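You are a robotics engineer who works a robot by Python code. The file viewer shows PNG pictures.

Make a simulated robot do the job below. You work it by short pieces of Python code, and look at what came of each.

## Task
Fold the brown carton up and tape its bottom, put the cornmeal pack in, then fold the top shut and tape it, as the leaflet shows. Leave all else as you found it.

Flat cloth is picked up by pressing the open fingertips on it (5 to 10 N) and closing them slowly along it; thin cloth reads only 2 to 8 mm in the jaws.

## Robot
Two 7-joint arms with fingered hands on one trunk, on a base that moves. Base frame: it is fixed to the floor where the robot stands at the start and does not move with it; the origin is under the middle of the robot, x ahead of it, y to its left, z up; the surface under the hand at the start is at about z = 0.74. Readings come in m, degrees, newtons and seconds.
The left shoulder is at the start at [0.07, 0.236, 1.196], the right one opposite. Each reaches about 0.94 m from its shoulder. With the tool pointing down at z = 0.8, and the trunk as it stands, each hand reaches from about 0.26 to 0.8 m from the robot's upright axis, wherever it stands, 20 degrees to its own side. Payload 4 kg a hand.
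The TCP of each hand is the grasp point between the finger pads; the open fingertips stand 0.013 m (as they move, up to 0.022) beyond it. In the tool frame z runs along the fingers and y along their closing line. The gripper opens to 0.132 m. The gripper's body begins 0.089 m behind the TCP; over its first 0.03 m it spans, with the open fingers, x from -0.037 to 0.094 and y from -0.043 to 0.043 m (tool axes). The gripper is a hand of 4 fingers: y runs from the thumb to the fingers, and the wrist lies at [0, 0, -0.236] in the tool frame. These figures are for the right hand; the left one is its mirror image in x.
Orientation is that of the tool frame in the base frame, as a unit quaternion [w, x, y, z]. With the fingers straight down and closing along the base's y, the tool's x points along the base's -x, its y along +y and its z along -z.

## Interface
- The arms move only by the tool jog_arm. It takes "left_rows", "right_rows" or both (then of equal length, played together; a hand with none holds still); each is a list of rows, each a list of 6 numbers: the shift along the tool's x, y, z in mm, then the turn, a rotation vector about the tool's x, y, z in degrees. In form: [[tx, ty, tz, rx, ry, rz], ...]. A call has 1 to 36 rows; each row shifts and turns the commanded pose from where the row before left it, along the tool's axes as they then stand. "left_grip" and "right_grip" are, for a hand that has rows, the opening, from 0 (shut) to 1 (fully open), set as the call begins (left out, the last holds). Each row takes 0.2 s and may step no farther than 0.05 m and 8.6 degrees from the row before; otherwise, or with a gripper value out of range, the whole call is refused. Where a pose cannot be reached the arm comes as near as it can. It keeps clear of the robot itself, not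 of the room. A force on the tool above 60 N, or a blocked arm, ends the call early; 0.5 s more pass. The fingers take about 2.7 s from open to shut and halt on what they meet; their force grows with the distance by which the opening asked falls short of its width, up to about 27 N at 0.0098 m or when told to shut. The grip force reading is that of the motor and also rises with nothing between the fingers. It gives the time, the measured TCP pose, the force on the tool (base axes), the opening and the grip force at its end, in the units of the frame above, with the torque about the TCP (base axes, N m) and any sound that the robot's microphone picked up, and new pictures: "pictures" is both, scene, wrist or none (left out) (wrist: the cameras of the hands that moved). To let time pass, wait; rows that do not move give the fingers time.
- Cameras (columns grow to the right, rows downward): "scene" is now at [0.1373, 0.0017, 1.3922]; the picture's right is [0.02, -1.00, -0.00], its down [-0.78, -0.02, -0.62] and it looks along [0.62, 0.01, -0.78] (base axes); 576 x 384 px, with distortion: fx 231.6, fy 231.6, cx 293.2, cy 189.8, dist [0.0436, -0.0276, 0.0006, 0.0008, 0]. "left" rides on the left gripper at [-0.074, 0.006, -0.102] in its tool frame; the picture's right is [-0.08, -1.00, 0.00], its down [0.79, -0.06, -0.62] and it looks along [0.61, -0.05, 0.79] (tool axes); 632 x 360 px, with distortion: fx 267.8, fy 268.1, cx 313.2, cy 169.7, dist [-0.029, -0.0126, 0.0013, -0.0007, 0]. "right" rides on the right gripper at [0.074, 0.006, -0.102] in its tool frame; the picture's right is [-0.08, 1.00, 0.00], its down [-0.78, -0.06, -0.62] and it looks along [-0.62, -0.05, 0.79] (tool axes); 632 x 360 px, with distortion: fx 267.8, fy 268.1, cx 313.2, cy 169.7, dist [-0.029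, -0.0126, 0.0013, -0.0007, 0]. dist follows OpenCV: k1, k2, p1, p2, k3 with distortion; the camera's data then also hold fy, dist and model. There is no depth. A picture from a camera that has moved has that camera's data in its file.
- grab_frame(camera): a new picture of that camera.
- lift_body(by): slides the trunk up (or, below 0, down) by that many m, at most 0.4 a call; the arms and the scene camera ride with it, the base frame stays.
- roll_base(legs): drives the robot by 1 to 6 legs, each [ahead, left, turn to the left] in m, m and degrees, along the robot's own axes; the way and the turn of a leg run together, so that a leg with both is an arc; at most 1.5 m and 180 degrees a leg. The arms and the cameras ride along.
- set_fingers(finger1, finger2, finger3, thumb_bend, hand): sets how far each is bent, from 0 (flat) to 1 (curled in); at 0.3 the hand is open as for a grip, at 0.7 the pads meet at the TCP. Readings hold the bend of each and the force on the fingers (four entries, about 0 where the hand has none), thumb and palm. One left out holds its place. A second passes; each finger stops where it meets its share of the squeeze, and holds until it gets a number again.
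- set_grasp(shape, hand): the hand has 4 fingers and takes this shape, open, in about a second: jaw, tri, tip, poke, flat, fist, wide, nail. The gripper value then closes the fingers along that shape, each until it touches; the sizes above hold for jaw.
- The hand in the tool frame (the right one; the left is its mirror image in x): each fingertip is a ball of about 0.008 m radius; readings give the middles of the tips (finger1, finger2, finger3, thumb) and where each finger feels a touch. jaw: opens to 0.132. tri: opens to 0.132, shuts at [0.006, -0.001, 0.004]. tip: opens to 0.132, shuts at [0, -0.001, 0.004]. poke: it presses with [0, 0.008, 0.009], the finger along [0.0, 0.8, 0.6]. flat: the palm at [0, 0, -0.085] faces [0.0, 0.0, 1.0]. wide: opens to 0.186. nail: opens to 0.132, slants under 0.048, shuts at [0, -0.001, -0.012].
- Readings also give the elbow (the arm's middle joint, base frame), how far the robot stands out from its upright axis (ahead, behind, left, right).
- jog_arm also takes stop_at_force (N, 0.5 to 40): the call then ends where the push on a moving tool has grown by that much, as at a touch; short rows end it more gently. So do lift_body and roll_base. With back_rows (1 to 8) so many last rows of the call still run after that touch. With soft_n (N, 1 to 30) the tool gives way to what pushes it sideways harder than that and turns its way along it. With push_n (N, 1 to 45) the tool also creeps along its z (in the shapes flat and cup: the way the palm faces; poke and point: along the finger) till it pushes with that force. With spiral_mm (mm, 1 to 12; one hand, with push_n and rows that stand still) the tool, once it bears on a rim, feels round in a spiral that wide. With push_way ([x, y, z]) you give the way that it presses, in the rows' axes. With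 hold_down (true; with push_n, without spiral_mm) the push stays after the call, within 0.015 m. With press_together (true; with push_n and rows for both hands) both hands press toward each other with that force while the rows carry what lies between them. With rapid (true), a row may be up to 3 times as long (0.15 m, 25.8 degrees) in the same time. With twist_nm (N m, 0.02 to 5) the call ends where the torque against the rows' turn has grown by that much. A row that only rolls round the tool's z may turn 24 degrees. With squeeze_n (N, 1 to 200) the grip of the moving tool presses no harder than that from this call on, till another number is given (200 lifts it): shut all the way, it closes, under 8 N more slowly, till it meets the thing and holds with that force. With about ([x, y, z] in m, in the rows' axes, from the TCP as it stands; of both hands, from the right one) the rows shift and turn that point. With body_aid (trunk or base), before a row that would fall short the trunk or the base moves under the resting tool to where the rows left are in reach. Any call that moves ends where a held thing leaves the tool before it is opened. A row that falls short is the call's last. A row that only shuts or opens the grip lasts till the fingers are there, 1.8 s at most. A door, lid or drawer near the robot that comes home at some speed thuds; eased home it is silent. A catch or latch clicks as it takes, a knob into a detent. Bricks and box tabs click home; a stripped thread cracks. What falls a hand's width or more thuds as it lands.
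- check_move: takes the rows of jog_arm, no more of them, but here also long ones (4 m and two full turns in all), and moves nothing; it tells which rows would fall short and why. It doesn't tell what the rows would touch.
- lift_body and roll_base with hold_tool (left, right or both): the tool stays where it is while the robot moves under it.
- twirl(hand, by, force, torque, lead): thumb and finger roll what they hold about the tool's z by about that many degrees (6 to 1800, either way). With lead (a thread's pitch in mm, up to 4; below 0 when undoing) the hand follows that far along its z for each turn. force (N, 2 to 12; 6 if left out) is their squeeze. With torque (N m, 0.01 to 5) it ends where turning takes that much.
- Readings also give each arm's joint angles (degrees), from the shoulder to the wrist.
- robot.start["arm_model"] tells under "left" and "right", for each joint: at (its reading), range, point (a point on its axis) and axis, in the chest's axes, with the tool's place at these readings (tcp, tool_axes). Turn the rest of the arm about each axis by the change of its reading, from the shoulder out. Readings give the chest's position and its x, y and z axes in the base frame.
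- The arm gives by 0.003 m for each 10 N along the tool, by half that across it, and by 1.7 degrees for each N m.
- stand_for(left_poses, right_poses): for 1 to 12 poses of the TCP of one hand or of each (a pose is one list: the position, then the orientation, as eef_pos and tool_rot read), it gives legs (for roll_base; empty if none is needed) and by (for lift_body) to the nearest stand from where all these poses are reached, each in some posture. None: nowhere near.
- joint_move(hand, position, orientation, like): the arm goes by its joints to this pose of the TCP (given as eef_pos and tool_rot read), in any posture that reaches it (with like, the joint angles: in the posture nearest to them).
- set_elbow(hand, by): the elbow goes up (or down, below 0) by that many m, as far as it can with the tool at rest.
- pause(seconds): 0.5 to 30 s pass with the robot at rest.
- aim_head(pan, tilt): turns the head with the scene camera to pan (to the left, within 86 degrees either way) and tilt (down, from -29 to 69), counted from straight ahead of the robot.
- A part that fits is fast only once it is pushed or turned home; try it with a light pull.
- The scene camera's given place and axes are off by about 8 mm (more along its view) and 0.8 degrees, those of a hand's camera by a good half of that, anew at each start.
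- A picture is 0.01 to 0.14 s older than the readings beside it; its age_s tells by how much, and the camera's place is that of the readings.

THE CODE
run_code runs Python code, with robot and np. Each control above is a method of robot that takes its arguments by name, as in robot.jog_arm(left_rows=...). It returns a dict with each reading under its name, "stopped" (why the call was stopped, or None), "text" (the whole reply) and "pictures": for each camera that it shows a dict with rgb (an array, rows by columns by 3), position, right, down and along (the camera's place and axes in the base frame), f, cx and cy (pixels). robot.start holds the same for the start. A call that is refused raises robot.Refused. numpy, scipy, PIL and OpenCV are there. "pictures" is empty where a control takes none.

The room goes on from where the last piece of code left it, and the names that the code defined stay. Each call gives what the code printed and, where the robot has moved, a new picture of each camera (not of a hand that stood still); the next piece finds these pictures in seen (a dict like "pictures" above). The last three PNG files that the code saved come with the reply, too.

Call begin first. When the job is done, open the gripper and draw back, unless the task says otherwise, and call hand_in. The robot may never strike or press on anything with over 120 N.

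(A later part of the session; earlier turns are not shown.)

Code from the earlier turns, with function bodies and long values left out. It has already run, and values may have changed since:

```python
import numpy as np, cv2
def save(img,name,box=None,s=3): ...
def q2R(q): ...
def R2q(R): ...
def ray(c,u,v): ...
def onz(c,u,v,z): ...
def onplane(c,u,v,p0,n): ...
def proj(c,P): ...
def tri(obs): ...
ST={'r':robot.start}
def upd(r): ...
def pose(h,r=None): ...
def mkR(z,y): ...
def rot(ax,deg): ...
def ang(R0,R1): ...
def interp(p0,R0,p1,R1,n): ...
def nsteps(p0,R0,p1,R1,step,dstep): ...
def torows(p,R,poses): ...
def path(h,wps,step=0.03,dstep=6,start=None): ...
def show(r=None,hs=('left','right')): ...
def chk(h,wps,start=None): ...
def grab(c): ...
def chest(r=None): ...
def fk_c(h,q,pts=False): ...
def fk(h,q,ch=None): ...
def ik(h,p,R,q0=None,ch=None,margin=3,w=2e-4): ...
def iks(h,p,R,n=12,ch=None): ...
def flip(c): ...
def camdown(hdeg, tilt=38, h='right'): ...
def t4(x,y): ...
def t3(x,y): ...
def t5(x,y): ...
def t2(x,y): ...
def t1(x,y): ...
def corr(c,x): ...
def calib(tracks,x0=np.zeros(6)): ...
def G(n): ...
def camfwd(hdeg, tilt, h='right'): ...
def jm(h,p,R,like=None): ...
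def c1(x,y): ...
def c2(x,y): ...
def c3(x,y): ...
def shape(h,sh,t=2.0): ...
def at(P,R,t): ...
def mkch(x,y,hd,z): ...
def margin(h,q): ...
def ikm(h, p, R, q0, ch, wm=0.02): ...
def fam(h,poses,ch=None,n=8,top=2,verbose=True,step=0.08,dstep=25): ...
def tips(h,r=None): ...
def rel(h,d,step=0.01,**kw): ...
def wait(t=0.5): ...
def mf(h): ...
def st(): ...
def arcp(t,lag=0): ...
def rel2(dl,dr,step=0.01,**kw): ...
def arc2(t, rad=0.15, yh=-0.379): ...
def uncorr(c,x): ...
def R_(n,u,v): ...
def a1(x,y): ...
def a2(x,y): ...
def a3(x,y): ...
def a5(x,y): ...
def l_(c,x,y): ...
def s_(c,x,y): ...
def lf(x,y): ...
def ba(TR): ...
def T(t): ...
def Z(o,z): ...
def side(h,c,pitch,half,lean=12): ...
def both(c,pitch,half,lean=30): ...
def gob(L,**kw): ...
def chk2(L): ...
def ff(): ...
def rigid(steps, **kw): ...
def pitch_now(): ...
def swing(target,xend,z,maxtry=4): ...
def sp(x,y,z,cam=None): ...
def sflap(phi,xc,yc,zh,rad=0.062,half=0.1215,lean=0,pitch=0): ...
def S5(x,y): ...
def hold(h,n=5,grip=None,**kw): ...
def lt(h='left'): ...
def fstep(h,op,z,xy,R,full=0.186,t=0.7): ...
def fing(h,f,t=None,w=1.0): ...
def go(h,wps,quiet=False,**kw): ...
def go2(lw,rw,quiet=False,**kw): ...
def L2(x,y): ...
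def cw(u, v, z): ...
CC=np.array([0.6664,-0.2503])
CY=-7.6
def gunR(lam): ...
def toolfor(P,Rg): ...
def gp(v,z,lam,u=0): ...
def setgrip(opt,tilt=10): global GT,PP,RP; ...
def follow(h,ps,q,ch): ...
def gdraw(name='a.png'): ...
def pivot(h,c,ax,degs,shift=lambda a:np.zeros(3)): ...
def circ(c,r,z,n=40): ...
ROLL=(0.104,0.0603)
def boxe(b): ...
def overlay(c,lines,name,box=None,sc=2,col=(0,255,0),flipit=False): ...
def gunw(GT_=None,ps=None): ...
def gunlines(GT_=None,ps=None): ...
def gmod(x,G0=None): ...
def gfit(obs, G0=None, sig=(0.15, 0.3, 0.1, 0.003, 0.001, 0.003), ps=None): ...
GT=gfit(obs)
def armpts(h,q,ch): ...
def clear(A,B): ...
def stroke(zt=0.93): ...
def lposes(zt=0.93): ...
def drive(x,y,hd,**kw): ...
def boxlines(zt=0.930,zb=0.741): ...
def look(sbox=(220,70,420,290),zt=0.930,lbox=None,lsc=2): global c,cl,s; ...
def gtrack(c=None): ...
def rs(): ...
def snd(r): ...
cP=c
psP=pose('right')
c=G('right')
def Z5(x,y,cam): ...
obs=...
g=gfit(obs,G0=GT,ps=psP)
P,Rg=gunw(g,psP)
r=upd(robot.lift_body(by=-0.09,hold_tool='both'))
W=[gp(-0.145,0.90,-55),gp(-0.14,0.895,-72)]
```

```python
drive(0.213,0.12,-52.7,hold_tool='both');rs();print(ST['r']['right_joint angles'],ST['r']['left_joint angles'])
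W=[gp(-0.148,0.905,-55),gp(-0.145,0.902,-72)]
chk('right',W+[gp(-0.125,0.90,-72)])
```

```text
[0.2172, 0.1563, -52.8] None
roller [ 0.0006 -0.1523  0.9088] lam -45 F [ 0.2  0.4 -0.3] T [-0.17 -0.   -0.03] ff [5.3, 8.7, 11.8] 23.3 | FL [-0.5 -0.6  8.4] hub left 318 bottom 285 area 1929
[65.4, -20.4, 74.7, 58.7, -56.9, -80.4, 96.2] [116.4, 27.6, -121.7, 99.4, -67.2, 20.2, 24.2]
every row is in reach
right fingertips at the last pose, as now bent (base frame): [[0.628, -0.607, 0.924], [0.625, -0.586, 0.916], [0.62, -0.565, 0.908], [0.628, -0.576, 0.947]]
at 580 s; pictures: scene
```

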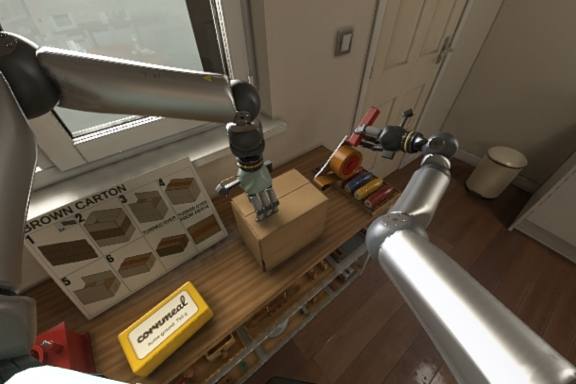

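```python
rel('left',[0,0,-0.0015],quiet=True)
go('right',W,step=0.01,dstep=3,quiet=True);rs();print(ST['r']['right_joint angles'])
def rollerw(c=None):
    # roller position from the black roller end in the right picture, assuming it turns about the grip
    c=c or G('right');im=c['rgb'].astype(float);sub=im[285:330,255:350];g_=sub.max(2)
    m=(sub[...,0]<sub[...,2]*1.45+3)&(g_<np.percentile(g_,25))
    n,lab,stt,cen=cv2.connectedComponentsWithStats(m.astype(np.uint8));best=None
    for k in range(1,n):
        x,y,w,h,a=stt[k]
        if 12<=w<=40 and h<=12 and a>25 and (best is None or a>stt[best][4]): best=k
    if best is None: return None
    u,v=cen[best]+[255,285];p,R=pose('right');o,d=ray(c,u,v);g0=p+R@[0,0,0.004];Lg=np.linalg.norm(GT[0]+GT[1]@[0,0,-0.0265]-[0,0,0.004])
    b_=(o-g0)@d;t=-b_+np.sqrt(b_*b_-((o-g0)@(o-g0)-Lg*Lg));P=o+d*t+R@GT[1]@[0,0,0.0265]
    return (rot('z',-CY)@(P-np.r_[CC,0])).round(4),round(u,1),round(v,1)
print(rollerw());look()
```

```text
roller [ 0.003  -0.148   0.8989] lam -72 F [ 0.3 -0.1 -0.5] T [-0.31 -0.01  0.  ] ff [5.1, 8.9, 12.9] 23.1 | FL [-0.3  0.5  5.5] hub left 320 bottom 284 area 1833
[64.6, -1.8, 81.3, 21.2, -33.1, -70.4, 87.7]
None
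at 584 s; pictures: scene, right, a.png, b.png, c.png
```

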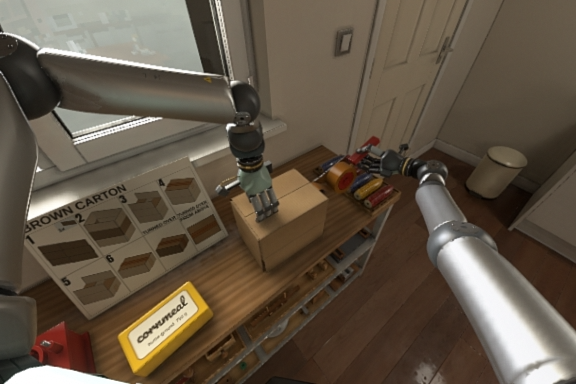

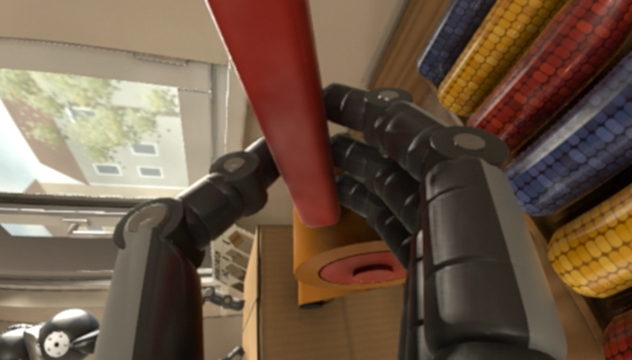

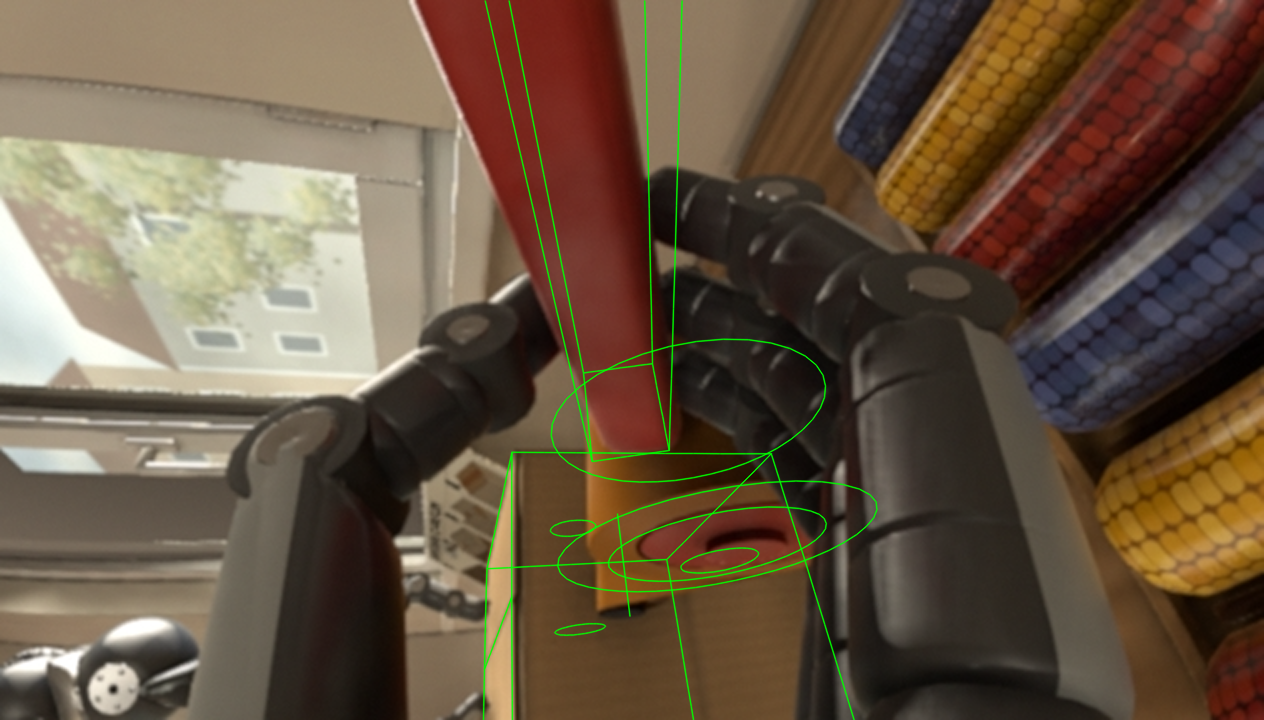

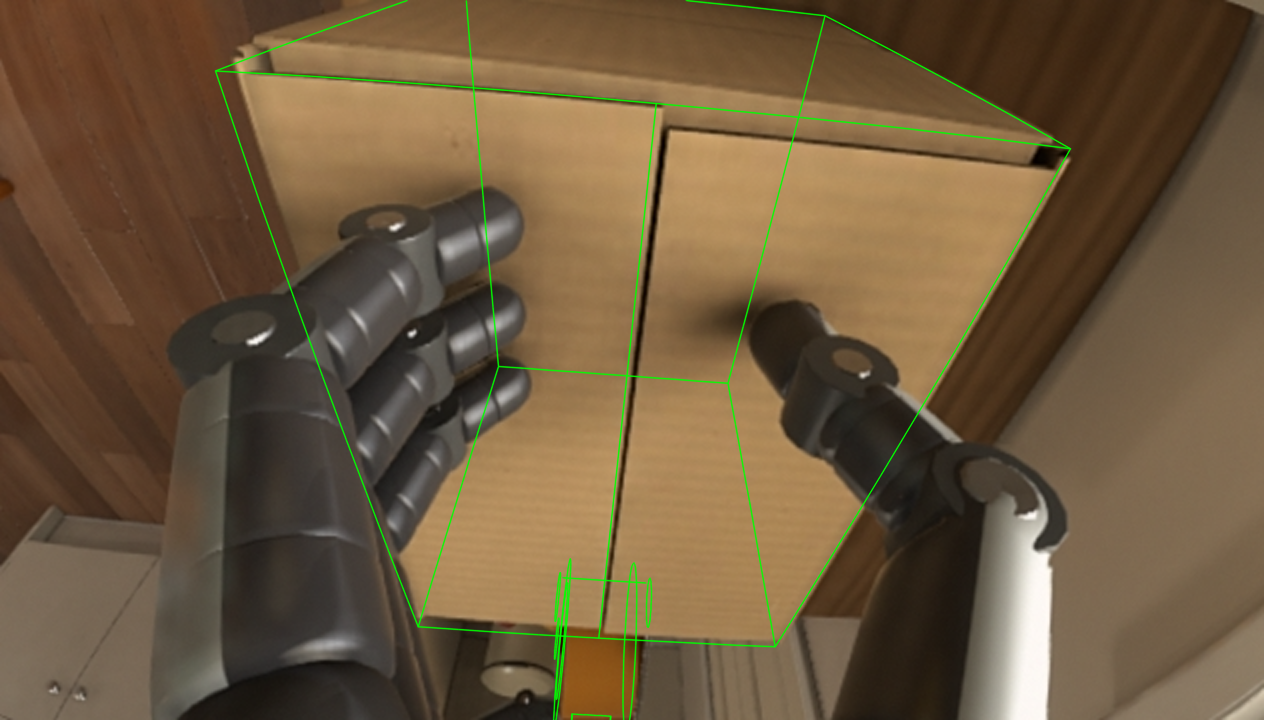

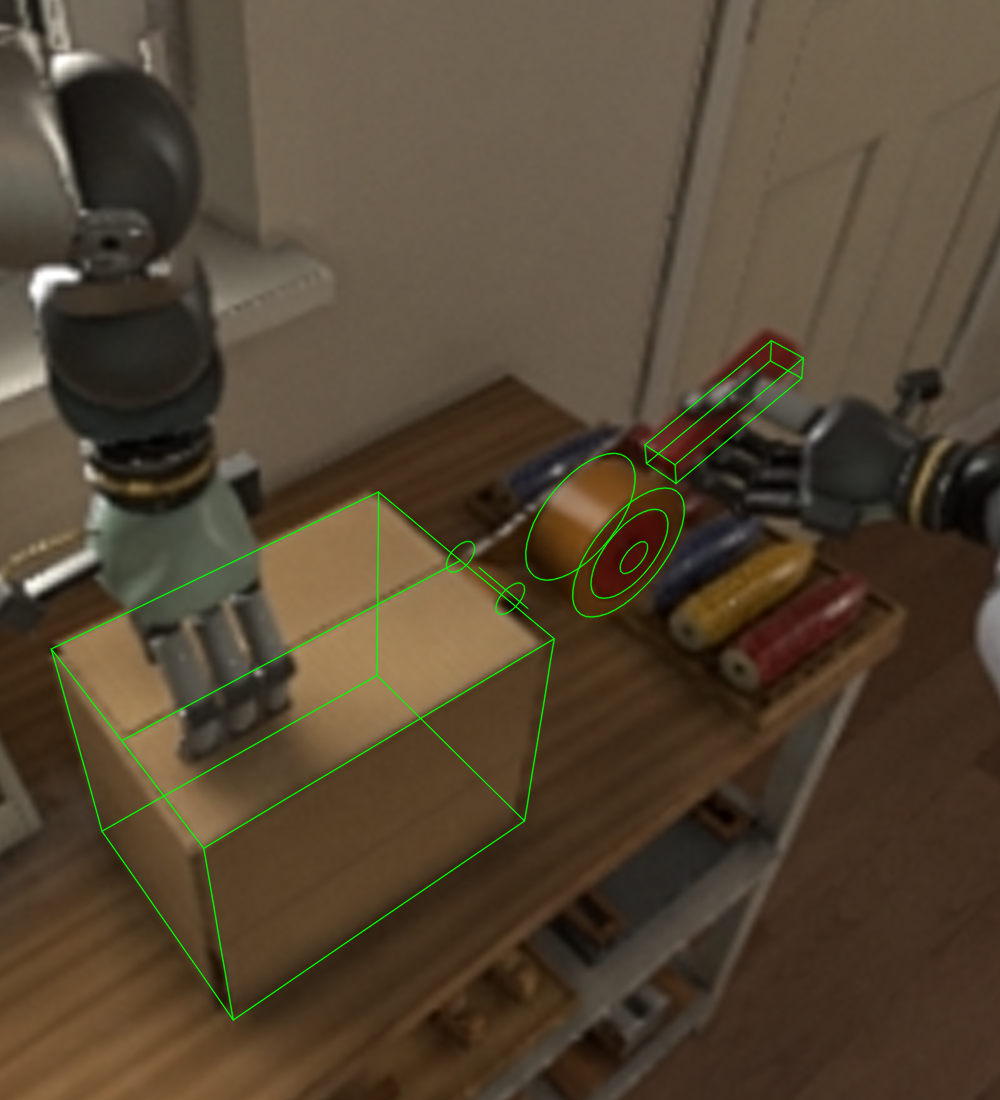

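```python
GT0=GT;HUB0=(303,287)
def glive(c=None):
    t=gtrack(c).split();x,y=int(t[2]),int(t[4]);be=-(x-HUB0[0])/2.95;al=(HUB0[1]-y-0.3*(-be))/2.4
    return gmod(np.r_[np.radians([0,al,be]),0,0,0],GT0),al,be
def rs():
    r=wait(0.5);g,al,be=glive();P,Rg=gunw(g);d=rot('z',-CY)@(P-np.r_[CC,0]);F=rot('z',-CY)@np.array(mf('right'));Tq=rot('z',-CY)@np.array(r['right_torque'])
    FL=rot('z',-CY)@np.array(mf('left'));left=rot('z',CY)@np.array([0,1.,0]);P0,R0=gunw();d0=rot('z',-CY)@(P0-np.r_[CC,0])
    print('cmd',d0[1:].round(3),'roller',d.round(4),'lam %.0f'%np.degrees(np.arctan2(Rg[:,0]@left,Rg[2,0])),'(al %.1f be %.1f)'%(al,be),'F',(F+[0,0,4.1]).round(1),'T',Tq.round(2),'ff',r['right_finger forces'][:3],'| FL',FL.round(1));return d
def lpress(N,h='left',n=4):
    for k in range(n):
        wait(0.5);f=mf(h)[2]
        if abs(f-N)<1.5: break
        rel(h,[0,0,float(np.clip((f-N)*0.00035,-0.003,0.003))],quiet=True)
    print('press',mf(h))
lpress(15)
go('right',[gp(-0.135,0.908,-72,u=-0.005)],step=0.003,quiet=True);rs()
for v in (-0.130,-0.126,-0.123):
    r=go('right',[gp(v,0.908,-72,u=-0.005)],step=0.002,quiet=True);snd(r);rs()
```

```text
press [-0.35, 0.59, 13.54]
cmd [-0.134  0.91 ] roller [-0.0064 -0.1383  0.887 ] lam -66 (al 1.3 be -6.4) F [ 0.3 -0.2 -0.2] T [-0.32 -0.01 -0.03] ff [6.2, 9.1, 12.5] | FL [-0.5  0.4 13.6]
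cmd [-0.13   0.909] roller [-0.0035 -0.1344  0.8875] lam -66 (al 1.3 be -6.1) F [-0.   0.1 -0.3] T [-0.3   0.03  0.02] ff [5.9, 8.8, 12.7] | FL [-0.8  0.2 13.4]
cmd [-0.129  0.908] roller [-0.0051 -0.1343  0.8828] lam -65 (al 1.6 be -7.1) F [-0.2 -3.4  0.4] T [-0.49  0.01  0.02] ff [5.2, 9.0, 14.3] | FL [-0.1  1.  14.1]
   SOUND heard rip
cmd [-0.126  0.907] roller [-0.0047 -0.1331  0.8762] lam -63 (al 1.0 be -8.8) F [-0.4 -7.3  1.2] T [-0.61  0.06  0.1 ] ff [4.3, 9.7, 16.1] | FL [-0.1  2.1 14.3]
at 595 s; pictures: scene, right
```

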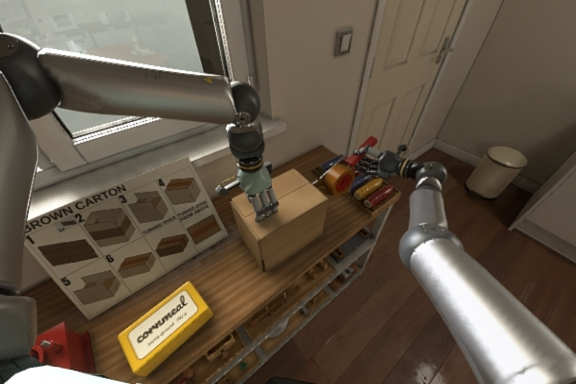

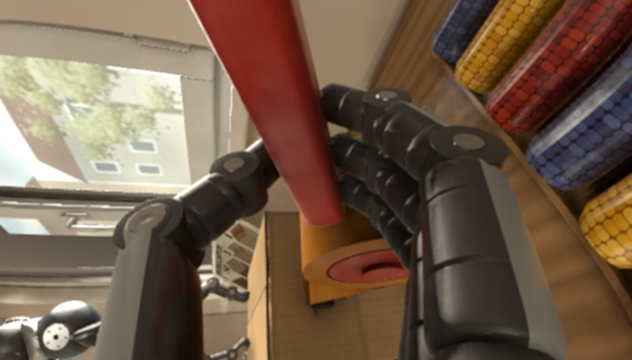

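```python
c=G('right');save(c['rgb'],'a.png',(220,170,420,360),5)
def mv(dv,dz,dl=0,du=0,step=0.002,**kw):
    # move the hand in the carton frame, turning about the live roller
    g,al,be=glive();P,Rg=gunw(g);p,R=pose('right');Q=rot(rot('z',CY)@np.array([-1.,0,0]),dl);d=rot('z',CY)@np.array([du,dv,dz])
    n=max(1,int(np.ceil(max(np.linalg.norm(d)/step,abs(dl)/1.5))));W=[]
    for i in range(1,n+1):
        Q=rot(rot('z',CY)@np.array([-1.,0,0]),dl*i/n) if dl else np.eye(3);W.append((P+d*i/n+Q@(p-P),Q@R))
    r=go('right',W,step=0.05,dstep=8,quiet=True,**kw);snd(r);return r
for k in range(2):
    mv(0,0.005);rs()
c=G('right');save(c['rgb'],'b.png',(220,170,420,360),5)
```

```text
cmd [-0.125  0.91 ] roller [-0.0065 -0.1337  0.8765] lam -62 (al 0.9 be -9.8) F [-0.1 -6.6 -0.3] T [-0.73  0.04  0.12] ff [4.2, 9.9, 16.8] | FL [-0.5  3.3 16.1]
cmd [-0.124  0.915] roller [-0.0047 -0.1326  0.88  ] lam -62 (al 1.2 be -10.2) F [ 0.  -5.4 -0.6] T [-0.78  0.02  0.07] ff [4.0, 10.3, 17.0] | FL [-0.9  2.6 16.4]
at 598 s; pictures: scene, right, a.png, b.png
```

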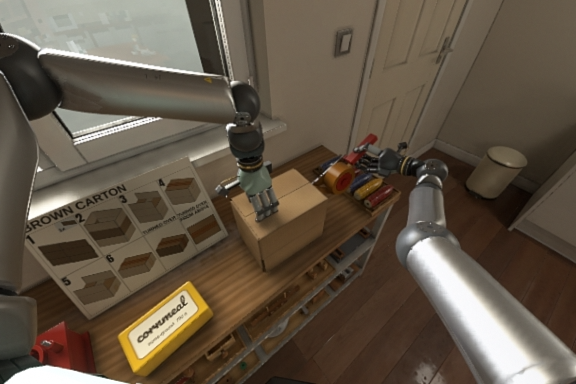

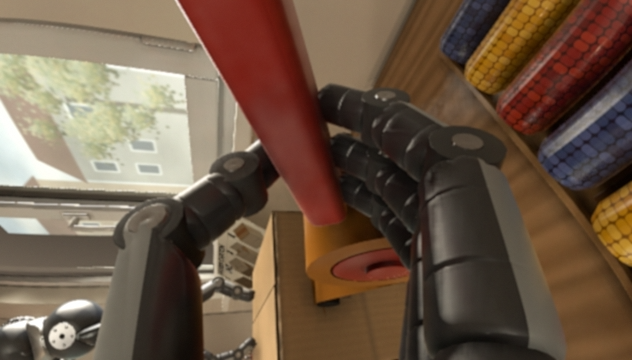

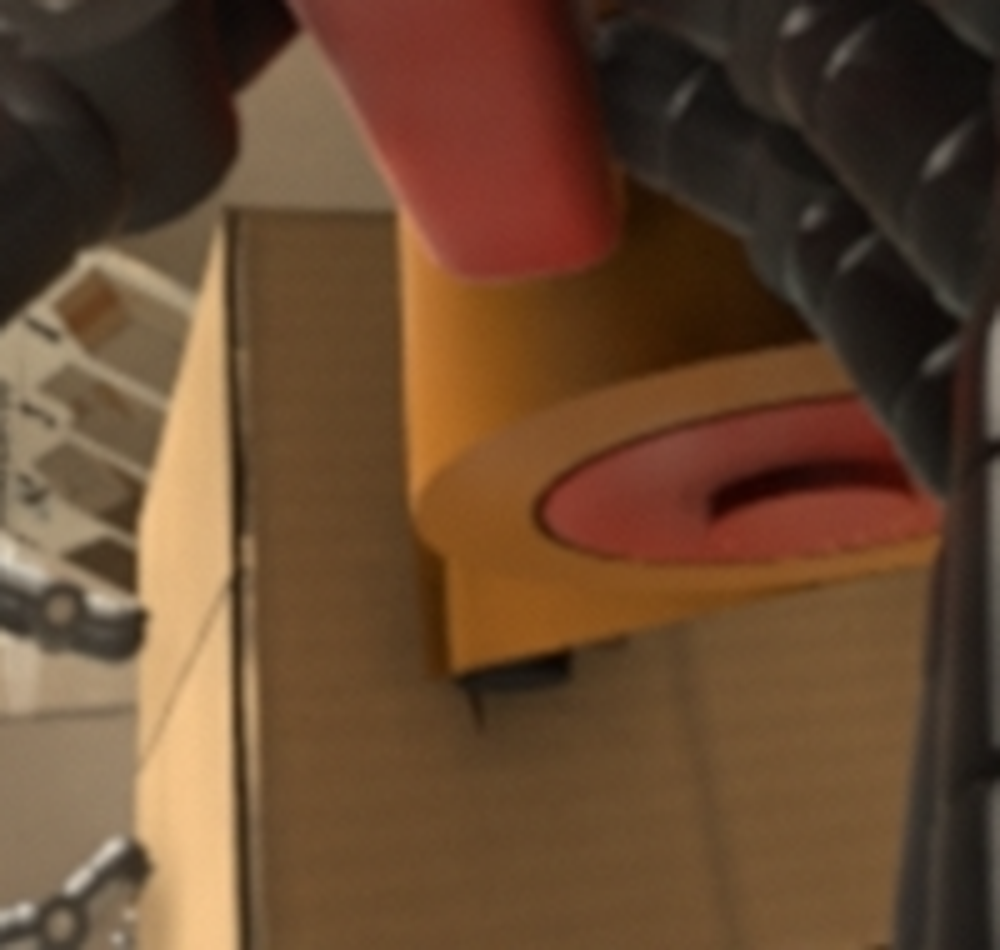

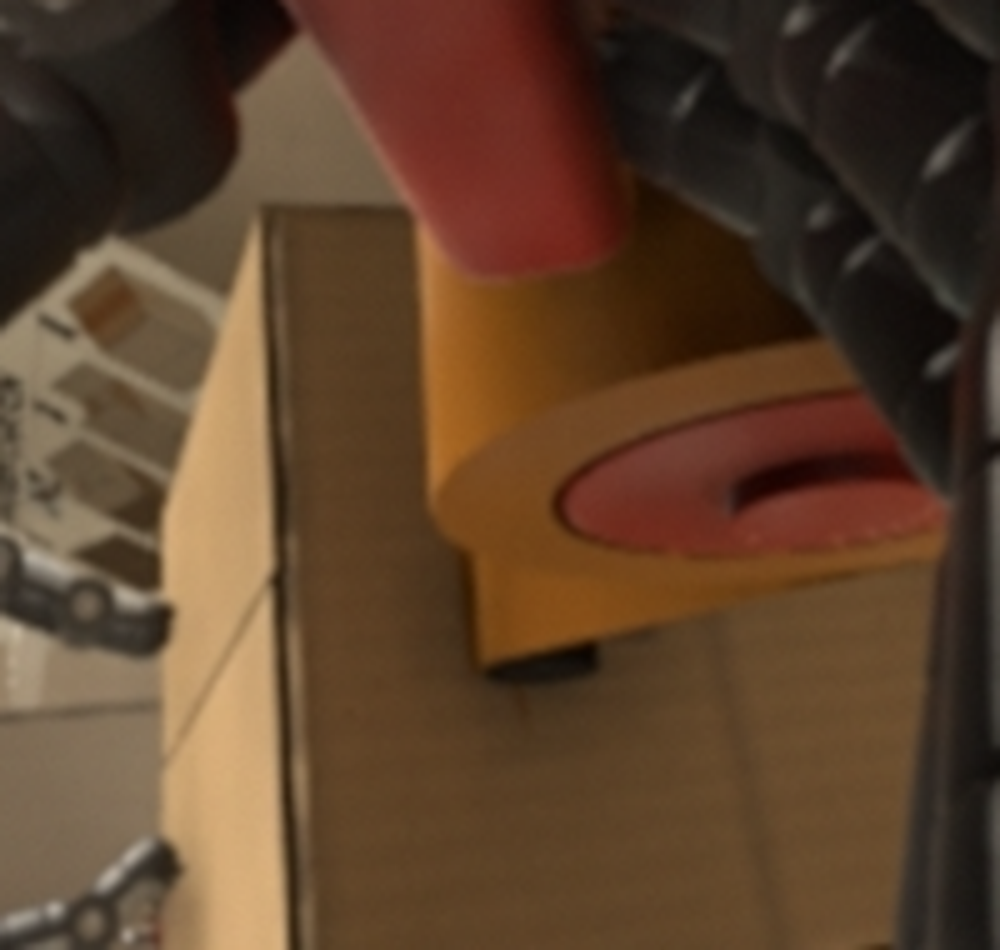

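```python
for k in range(3):
    mv(0,0.006);rs()
c=G('right');save(c['rgb'],'b.png',(220,170,420,360),5)
```

```text
cmd [-0.124  0.92 ] roller [-0.0026 -0.133   0.8836] lam -61 (al 1.6 be -10.5) F [-0.  -5.5 -0.7] T [-0.79  0.02  0.1 ] ff [3.7, 10.4, 17.8] | FL [-1.1  3.4 16.4]
cmd [-0.123  0.927] roller [-0.0037 -0.1324  0.8907] lam -61 (al 1.6 be -10.5) F [-0.3 -5.4 -0.4] T [-0.79 -0.03  0.06] ff [3.7, 10.3, 17.6] | FL [-0.5  2.9 15.9]
   SOUND heard rip
cmd [-0.123  0.934] roller [-0.0014 -0.1317  0.899 ] lam -62 (al 2.1 be -10.2) F [-0.  -4.  -0.9] T [-0.71  0.02 -0.01] ff [3.5, 10.3, 16.5] | FL [-1.1  2.5 16.9]
at 603 s; pictures: scene, right, b.png
```

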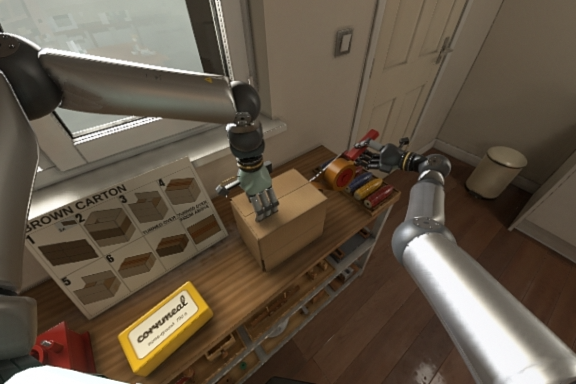

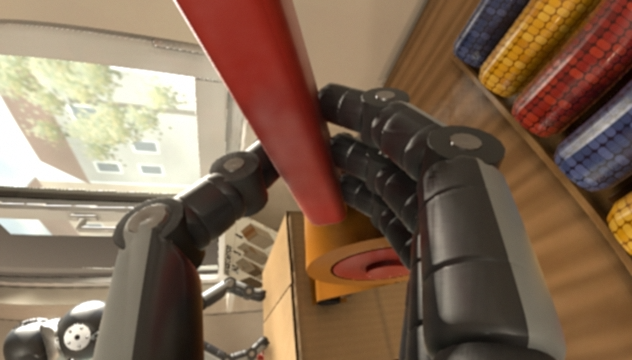

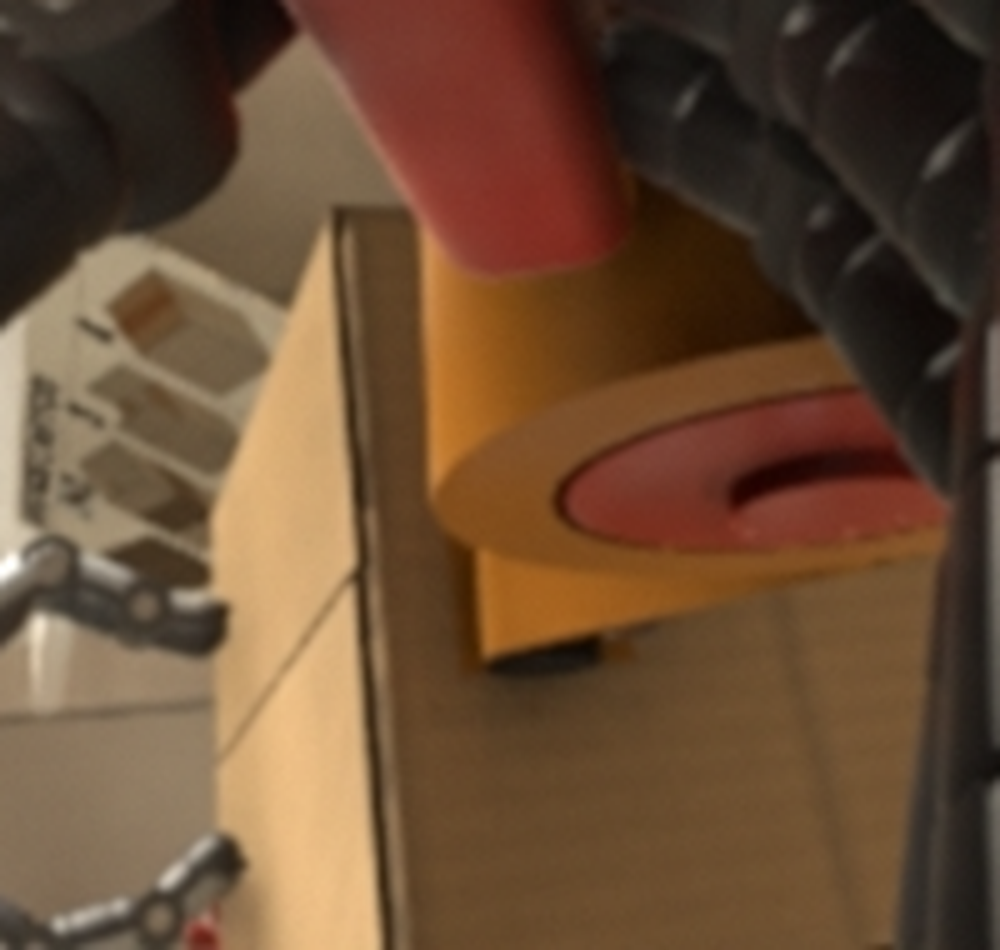

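```python
import inspect
rs()
look()
```

```text
cmd [-0.123  0.935] roller [-0.003  -0.1317  0.8992] lam -62 (al 1.6 be -10.2) F [-0.  -4.7 -0.3] T [-0.73  0.01  0.02] ff [3.5, 10.3, 16.4] | FL [-0.7  2.3 17. ]
at 603 s; pictures: scene, a.png, b.png, c.png
```

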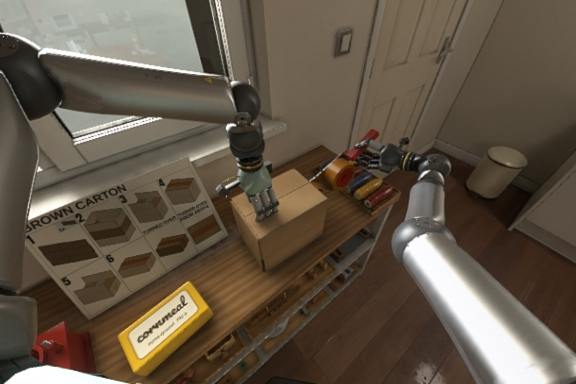

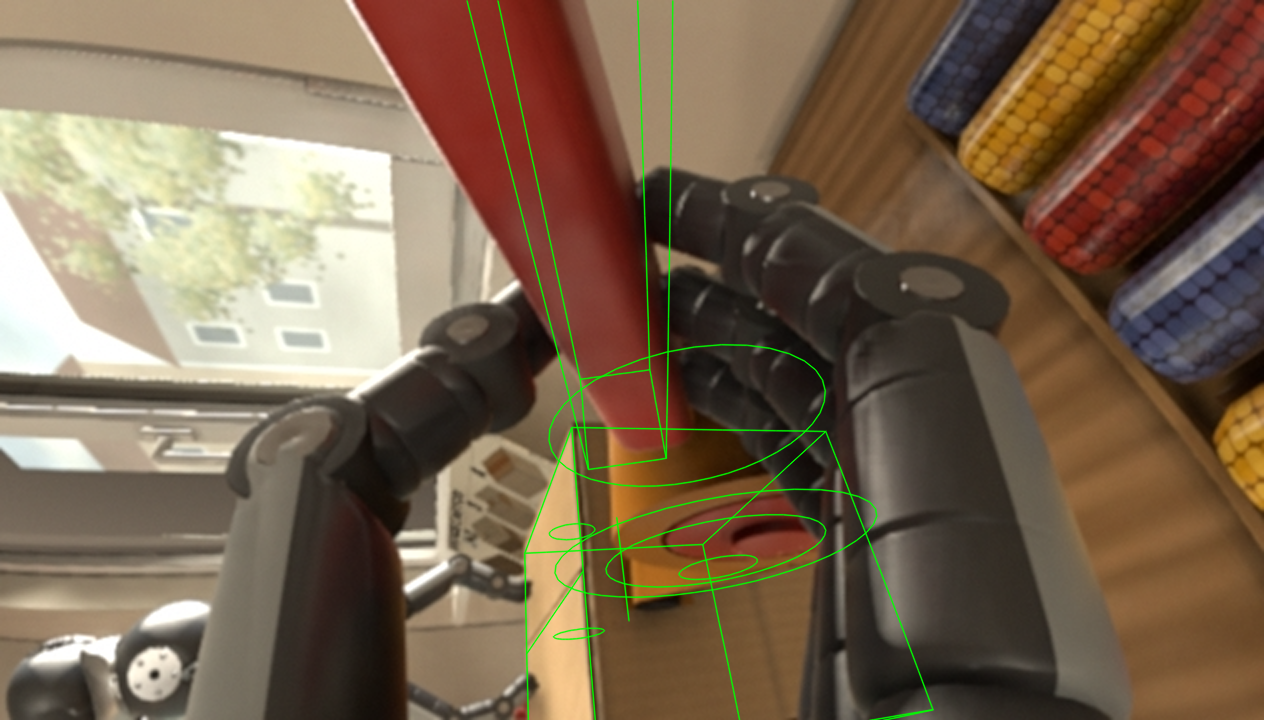

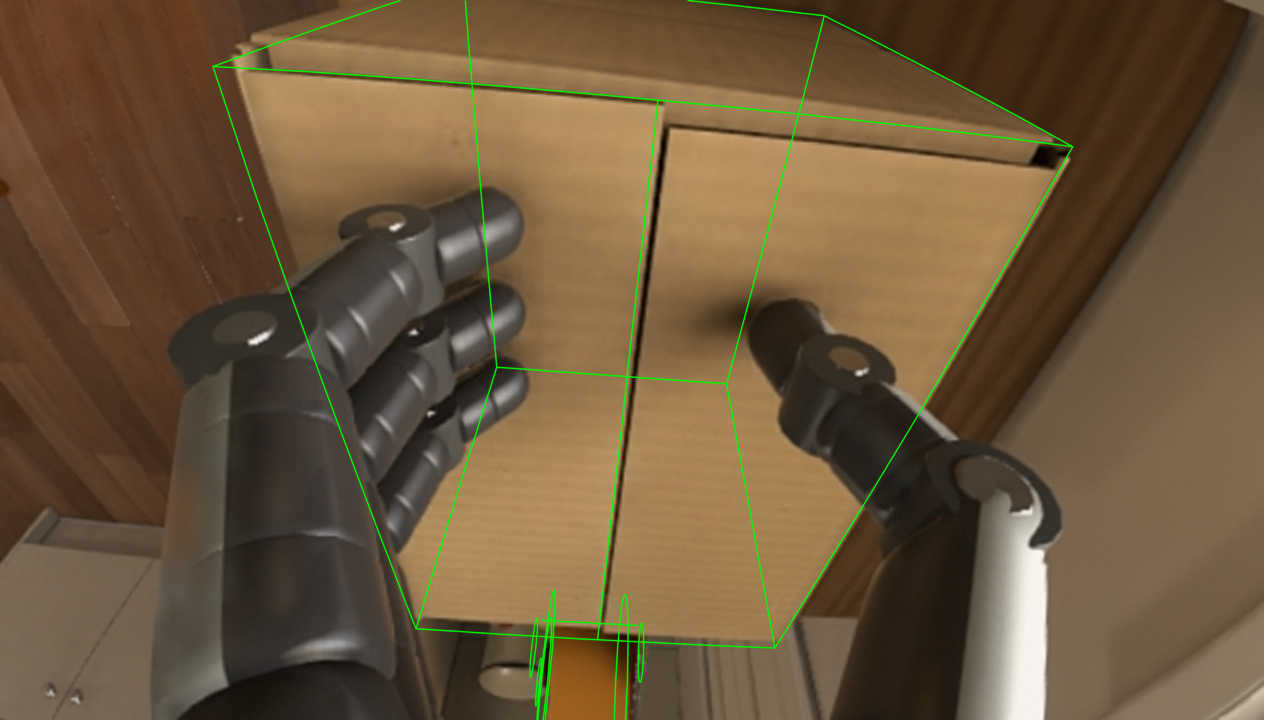

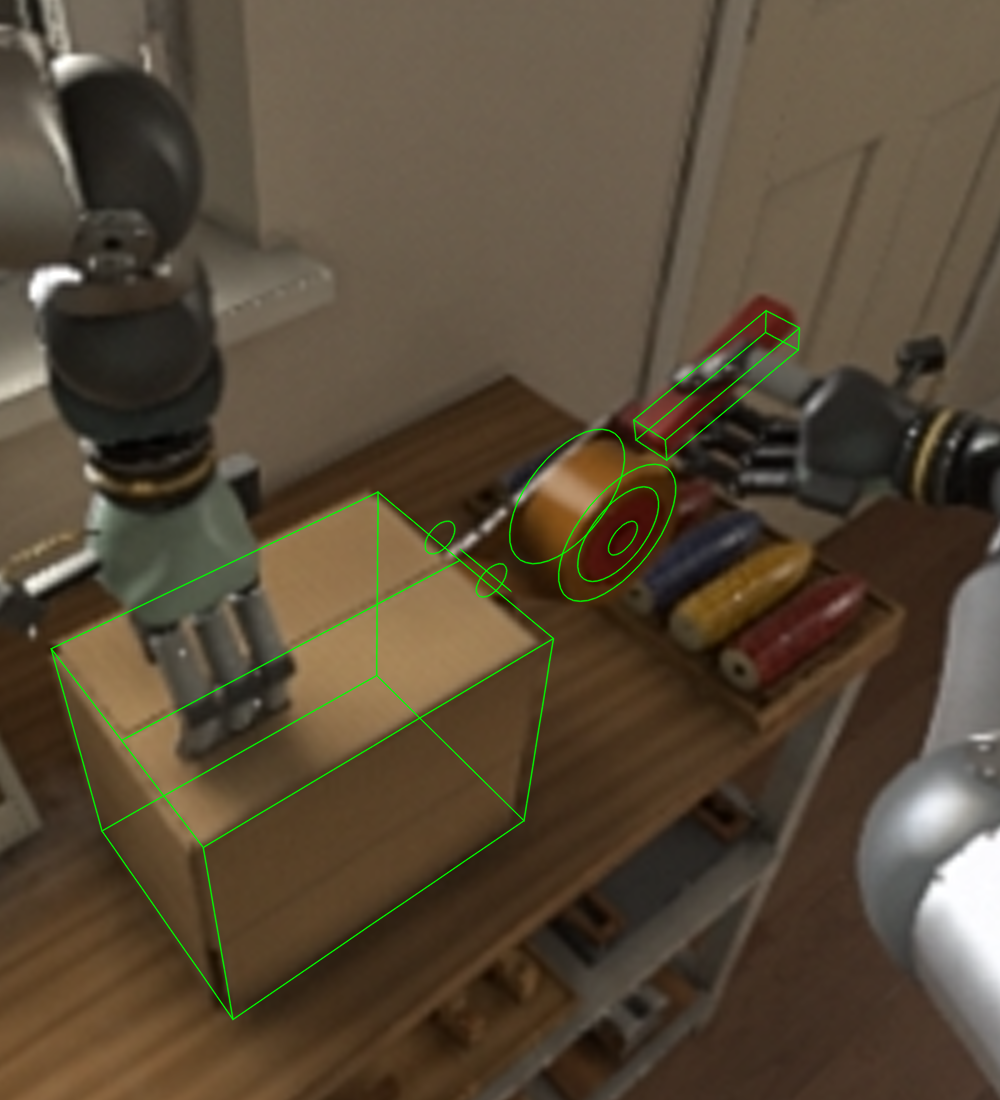

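```python
mv(0.002,0.010);rs()
mv(0.001,0.010);rs()
look()
```

```text
cmd [-0.121  0.943] roller [-0.0041 -0.1311  0.9046] lam -60 (al 1.5 be -11.2) F [-0.  -4.9 -0.5] T [-0.85 -0.    0.06] ff [3.2, 10.6, 18.0] | FL [ 0.6  2.6 15.6]
cmd [-0.121  0.953] roller [-0.0043 -0.1317  0.9133] lam -60 (al 1.9 be -11.5) F [-0.3 -5.7 -0.8] T [-0.83  0.01  0.07] ff [3.2, 10.5, 18.4] | FL [ 0.2  2.3 15.4]
at 607 s; pictures: scene, right, a.png, b.png, c.png
```

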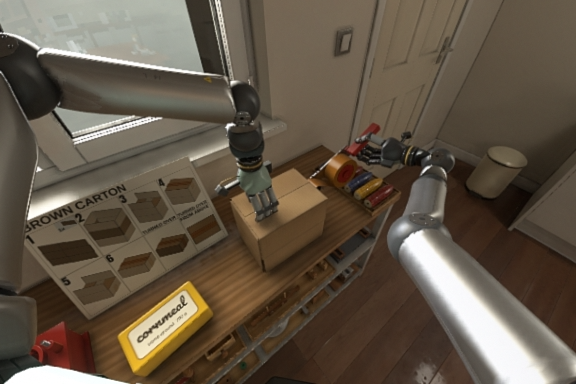

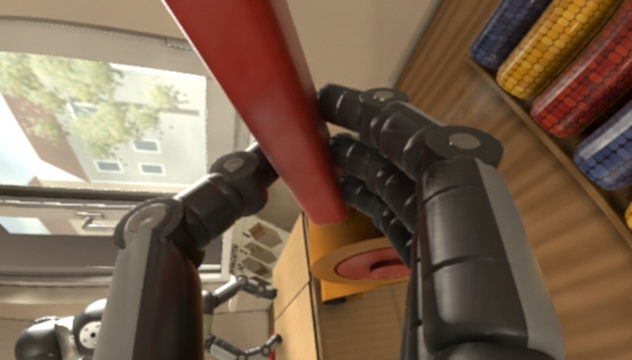

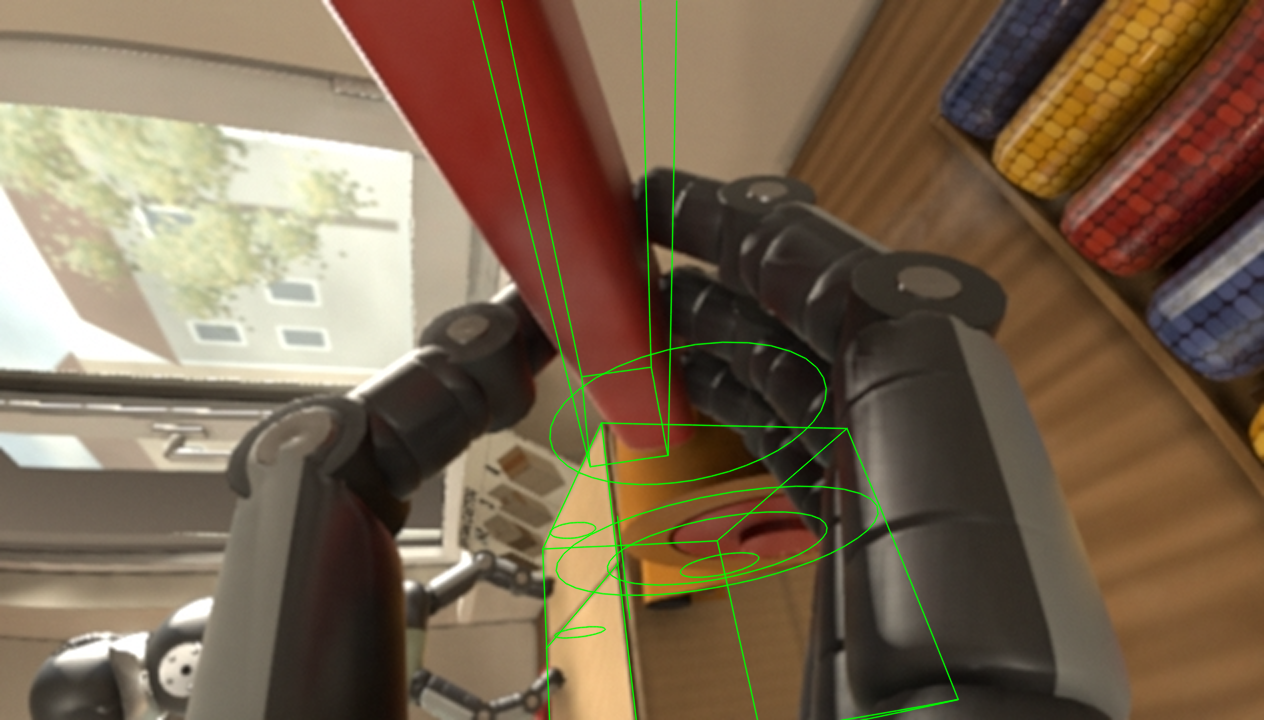

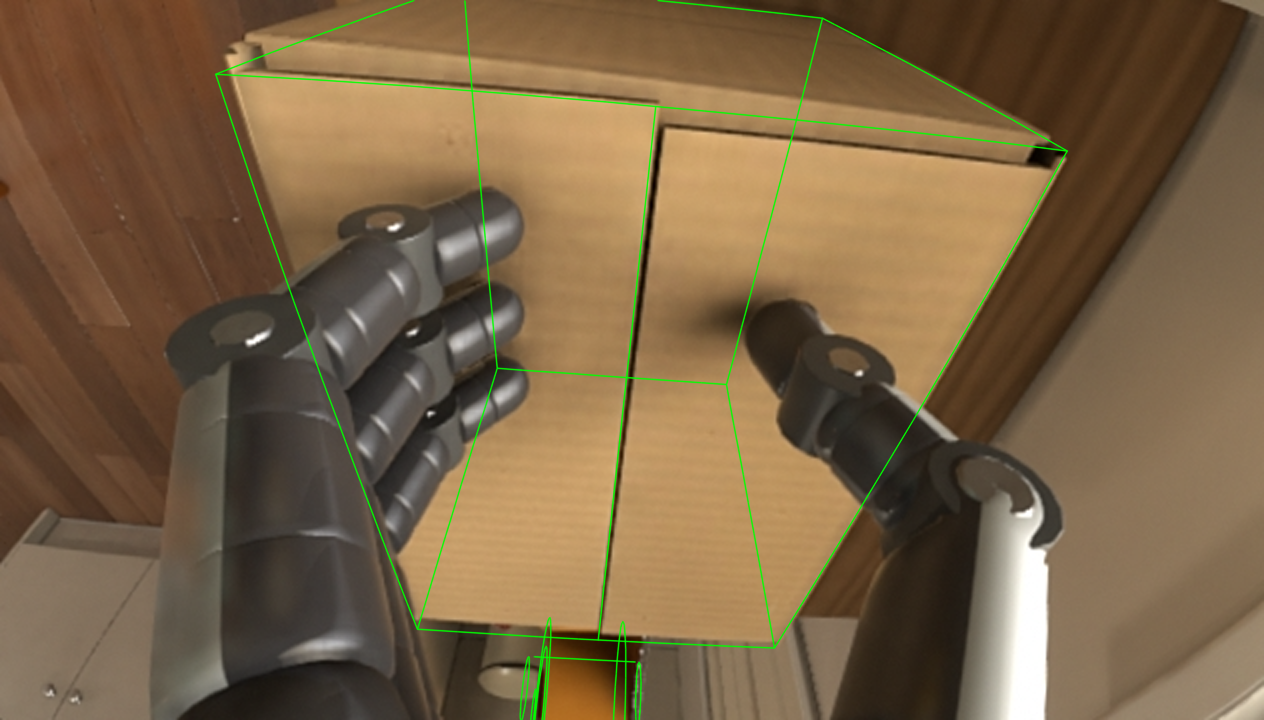

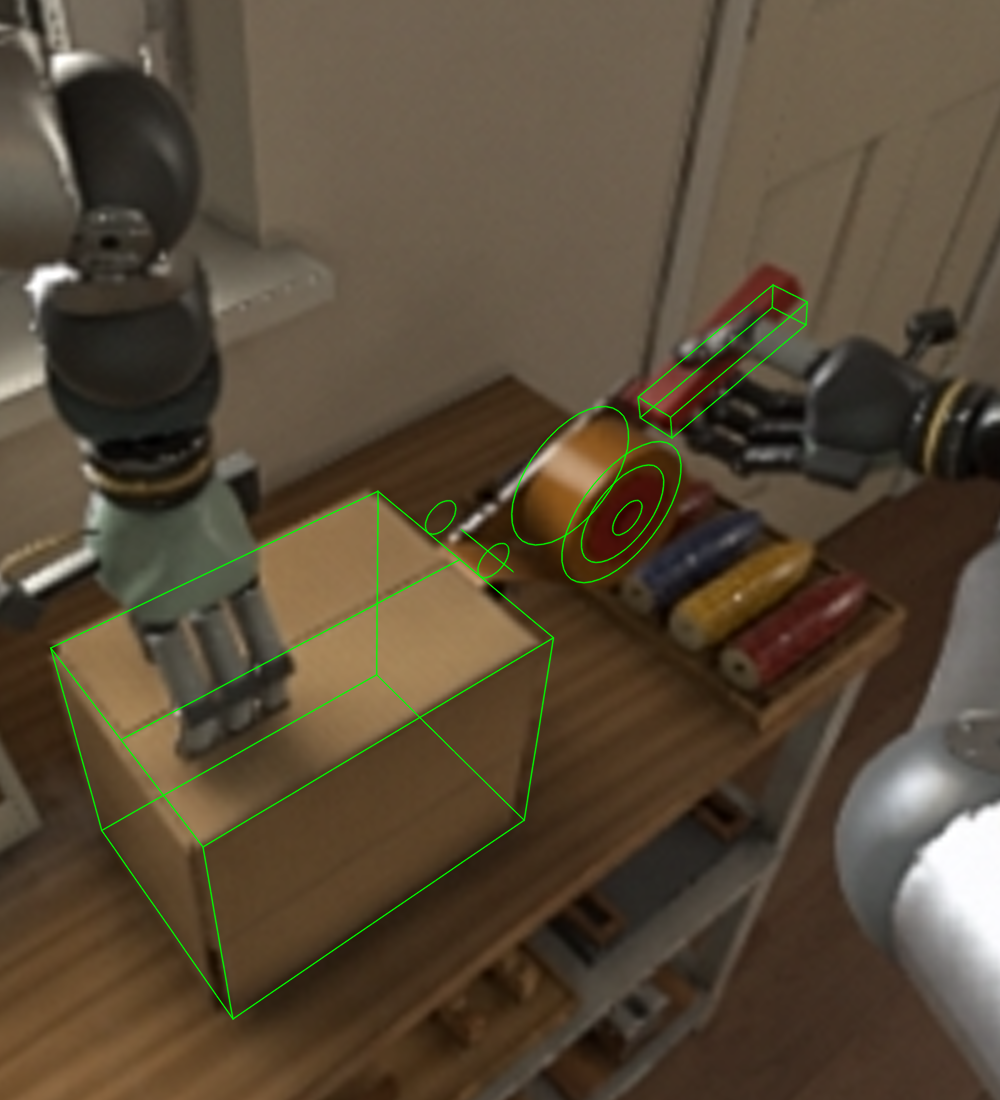

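```python
mv(0.0,0.008,du=0.001);rs()
mv(0.0,0.005,du=0.001);rs()
mv(0.001,0.003,dl=4);rs()
look()
print(ST['r']['right_joints'] if 'right_joints' in ST['r'] else [k for k in ST['r']])
```

```text
SOUND heard rip
cmd [-0.121  0.962] roller [-0.0039 -0.1311  0.9247] lam -61 (al 1.6 be -10.8) F [ 0.2 -5.9 -0.3] T [-0.76  0.02  0.06] ff [3.4, 10.1, 17.1] | FL [-0.3  1.9 15.6]
cmd [-0.121  0.966] roller [-0.0036 -0.1313  0.9276] lam -60 (al 1.5 be -11.2) F [-0.  -5.2 -0.6] T [-0.71  0.05  0.14] ff [3.3, 10.2, 17.4] | FL [-0.2  1.7 16.2]
cmd [-0.116  0.973] roller [-0.0013 -0.1231  0.9488] lam -62 (al 0.8 be -7.1) F [-0.1 -0.3 -0.1] T [-0.28  0.02  0.02] ff [4.7, 8.5, 13.7] | FL [-0.1  0.8 14.5]
['stopped', 'text', 'time', 'left_eef_pos', 'left_tool_rot', 'left_ft_force', 'left_mean force', 'left_torque', 'left_grip_width', 'left_grip_force', 'left_shape', 'left_bend', 'left_finger forces', 'left_fingertips', 'left_touch', 'left_joint angles', 'left_elbow', 'right_eef_pos', 'right_tool_rot', 'right_ft_force', 'right_mean force', 'right_torque', 'right_grip_width', 'right_grip_force', 'right_shape', 'right_bend', 'right_finger forces', 'right_fingertips', 'right_touch', 'right_joint angles', 'right_elbow', 'trunk travel left (down, up)', 'robot x, y, heading', 'stands out', 'chest position', 'chest axes', 'head pan, tilt', 'pictures']
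at 613 s; pictures: scene, right, a.png, b.png, c.png
```

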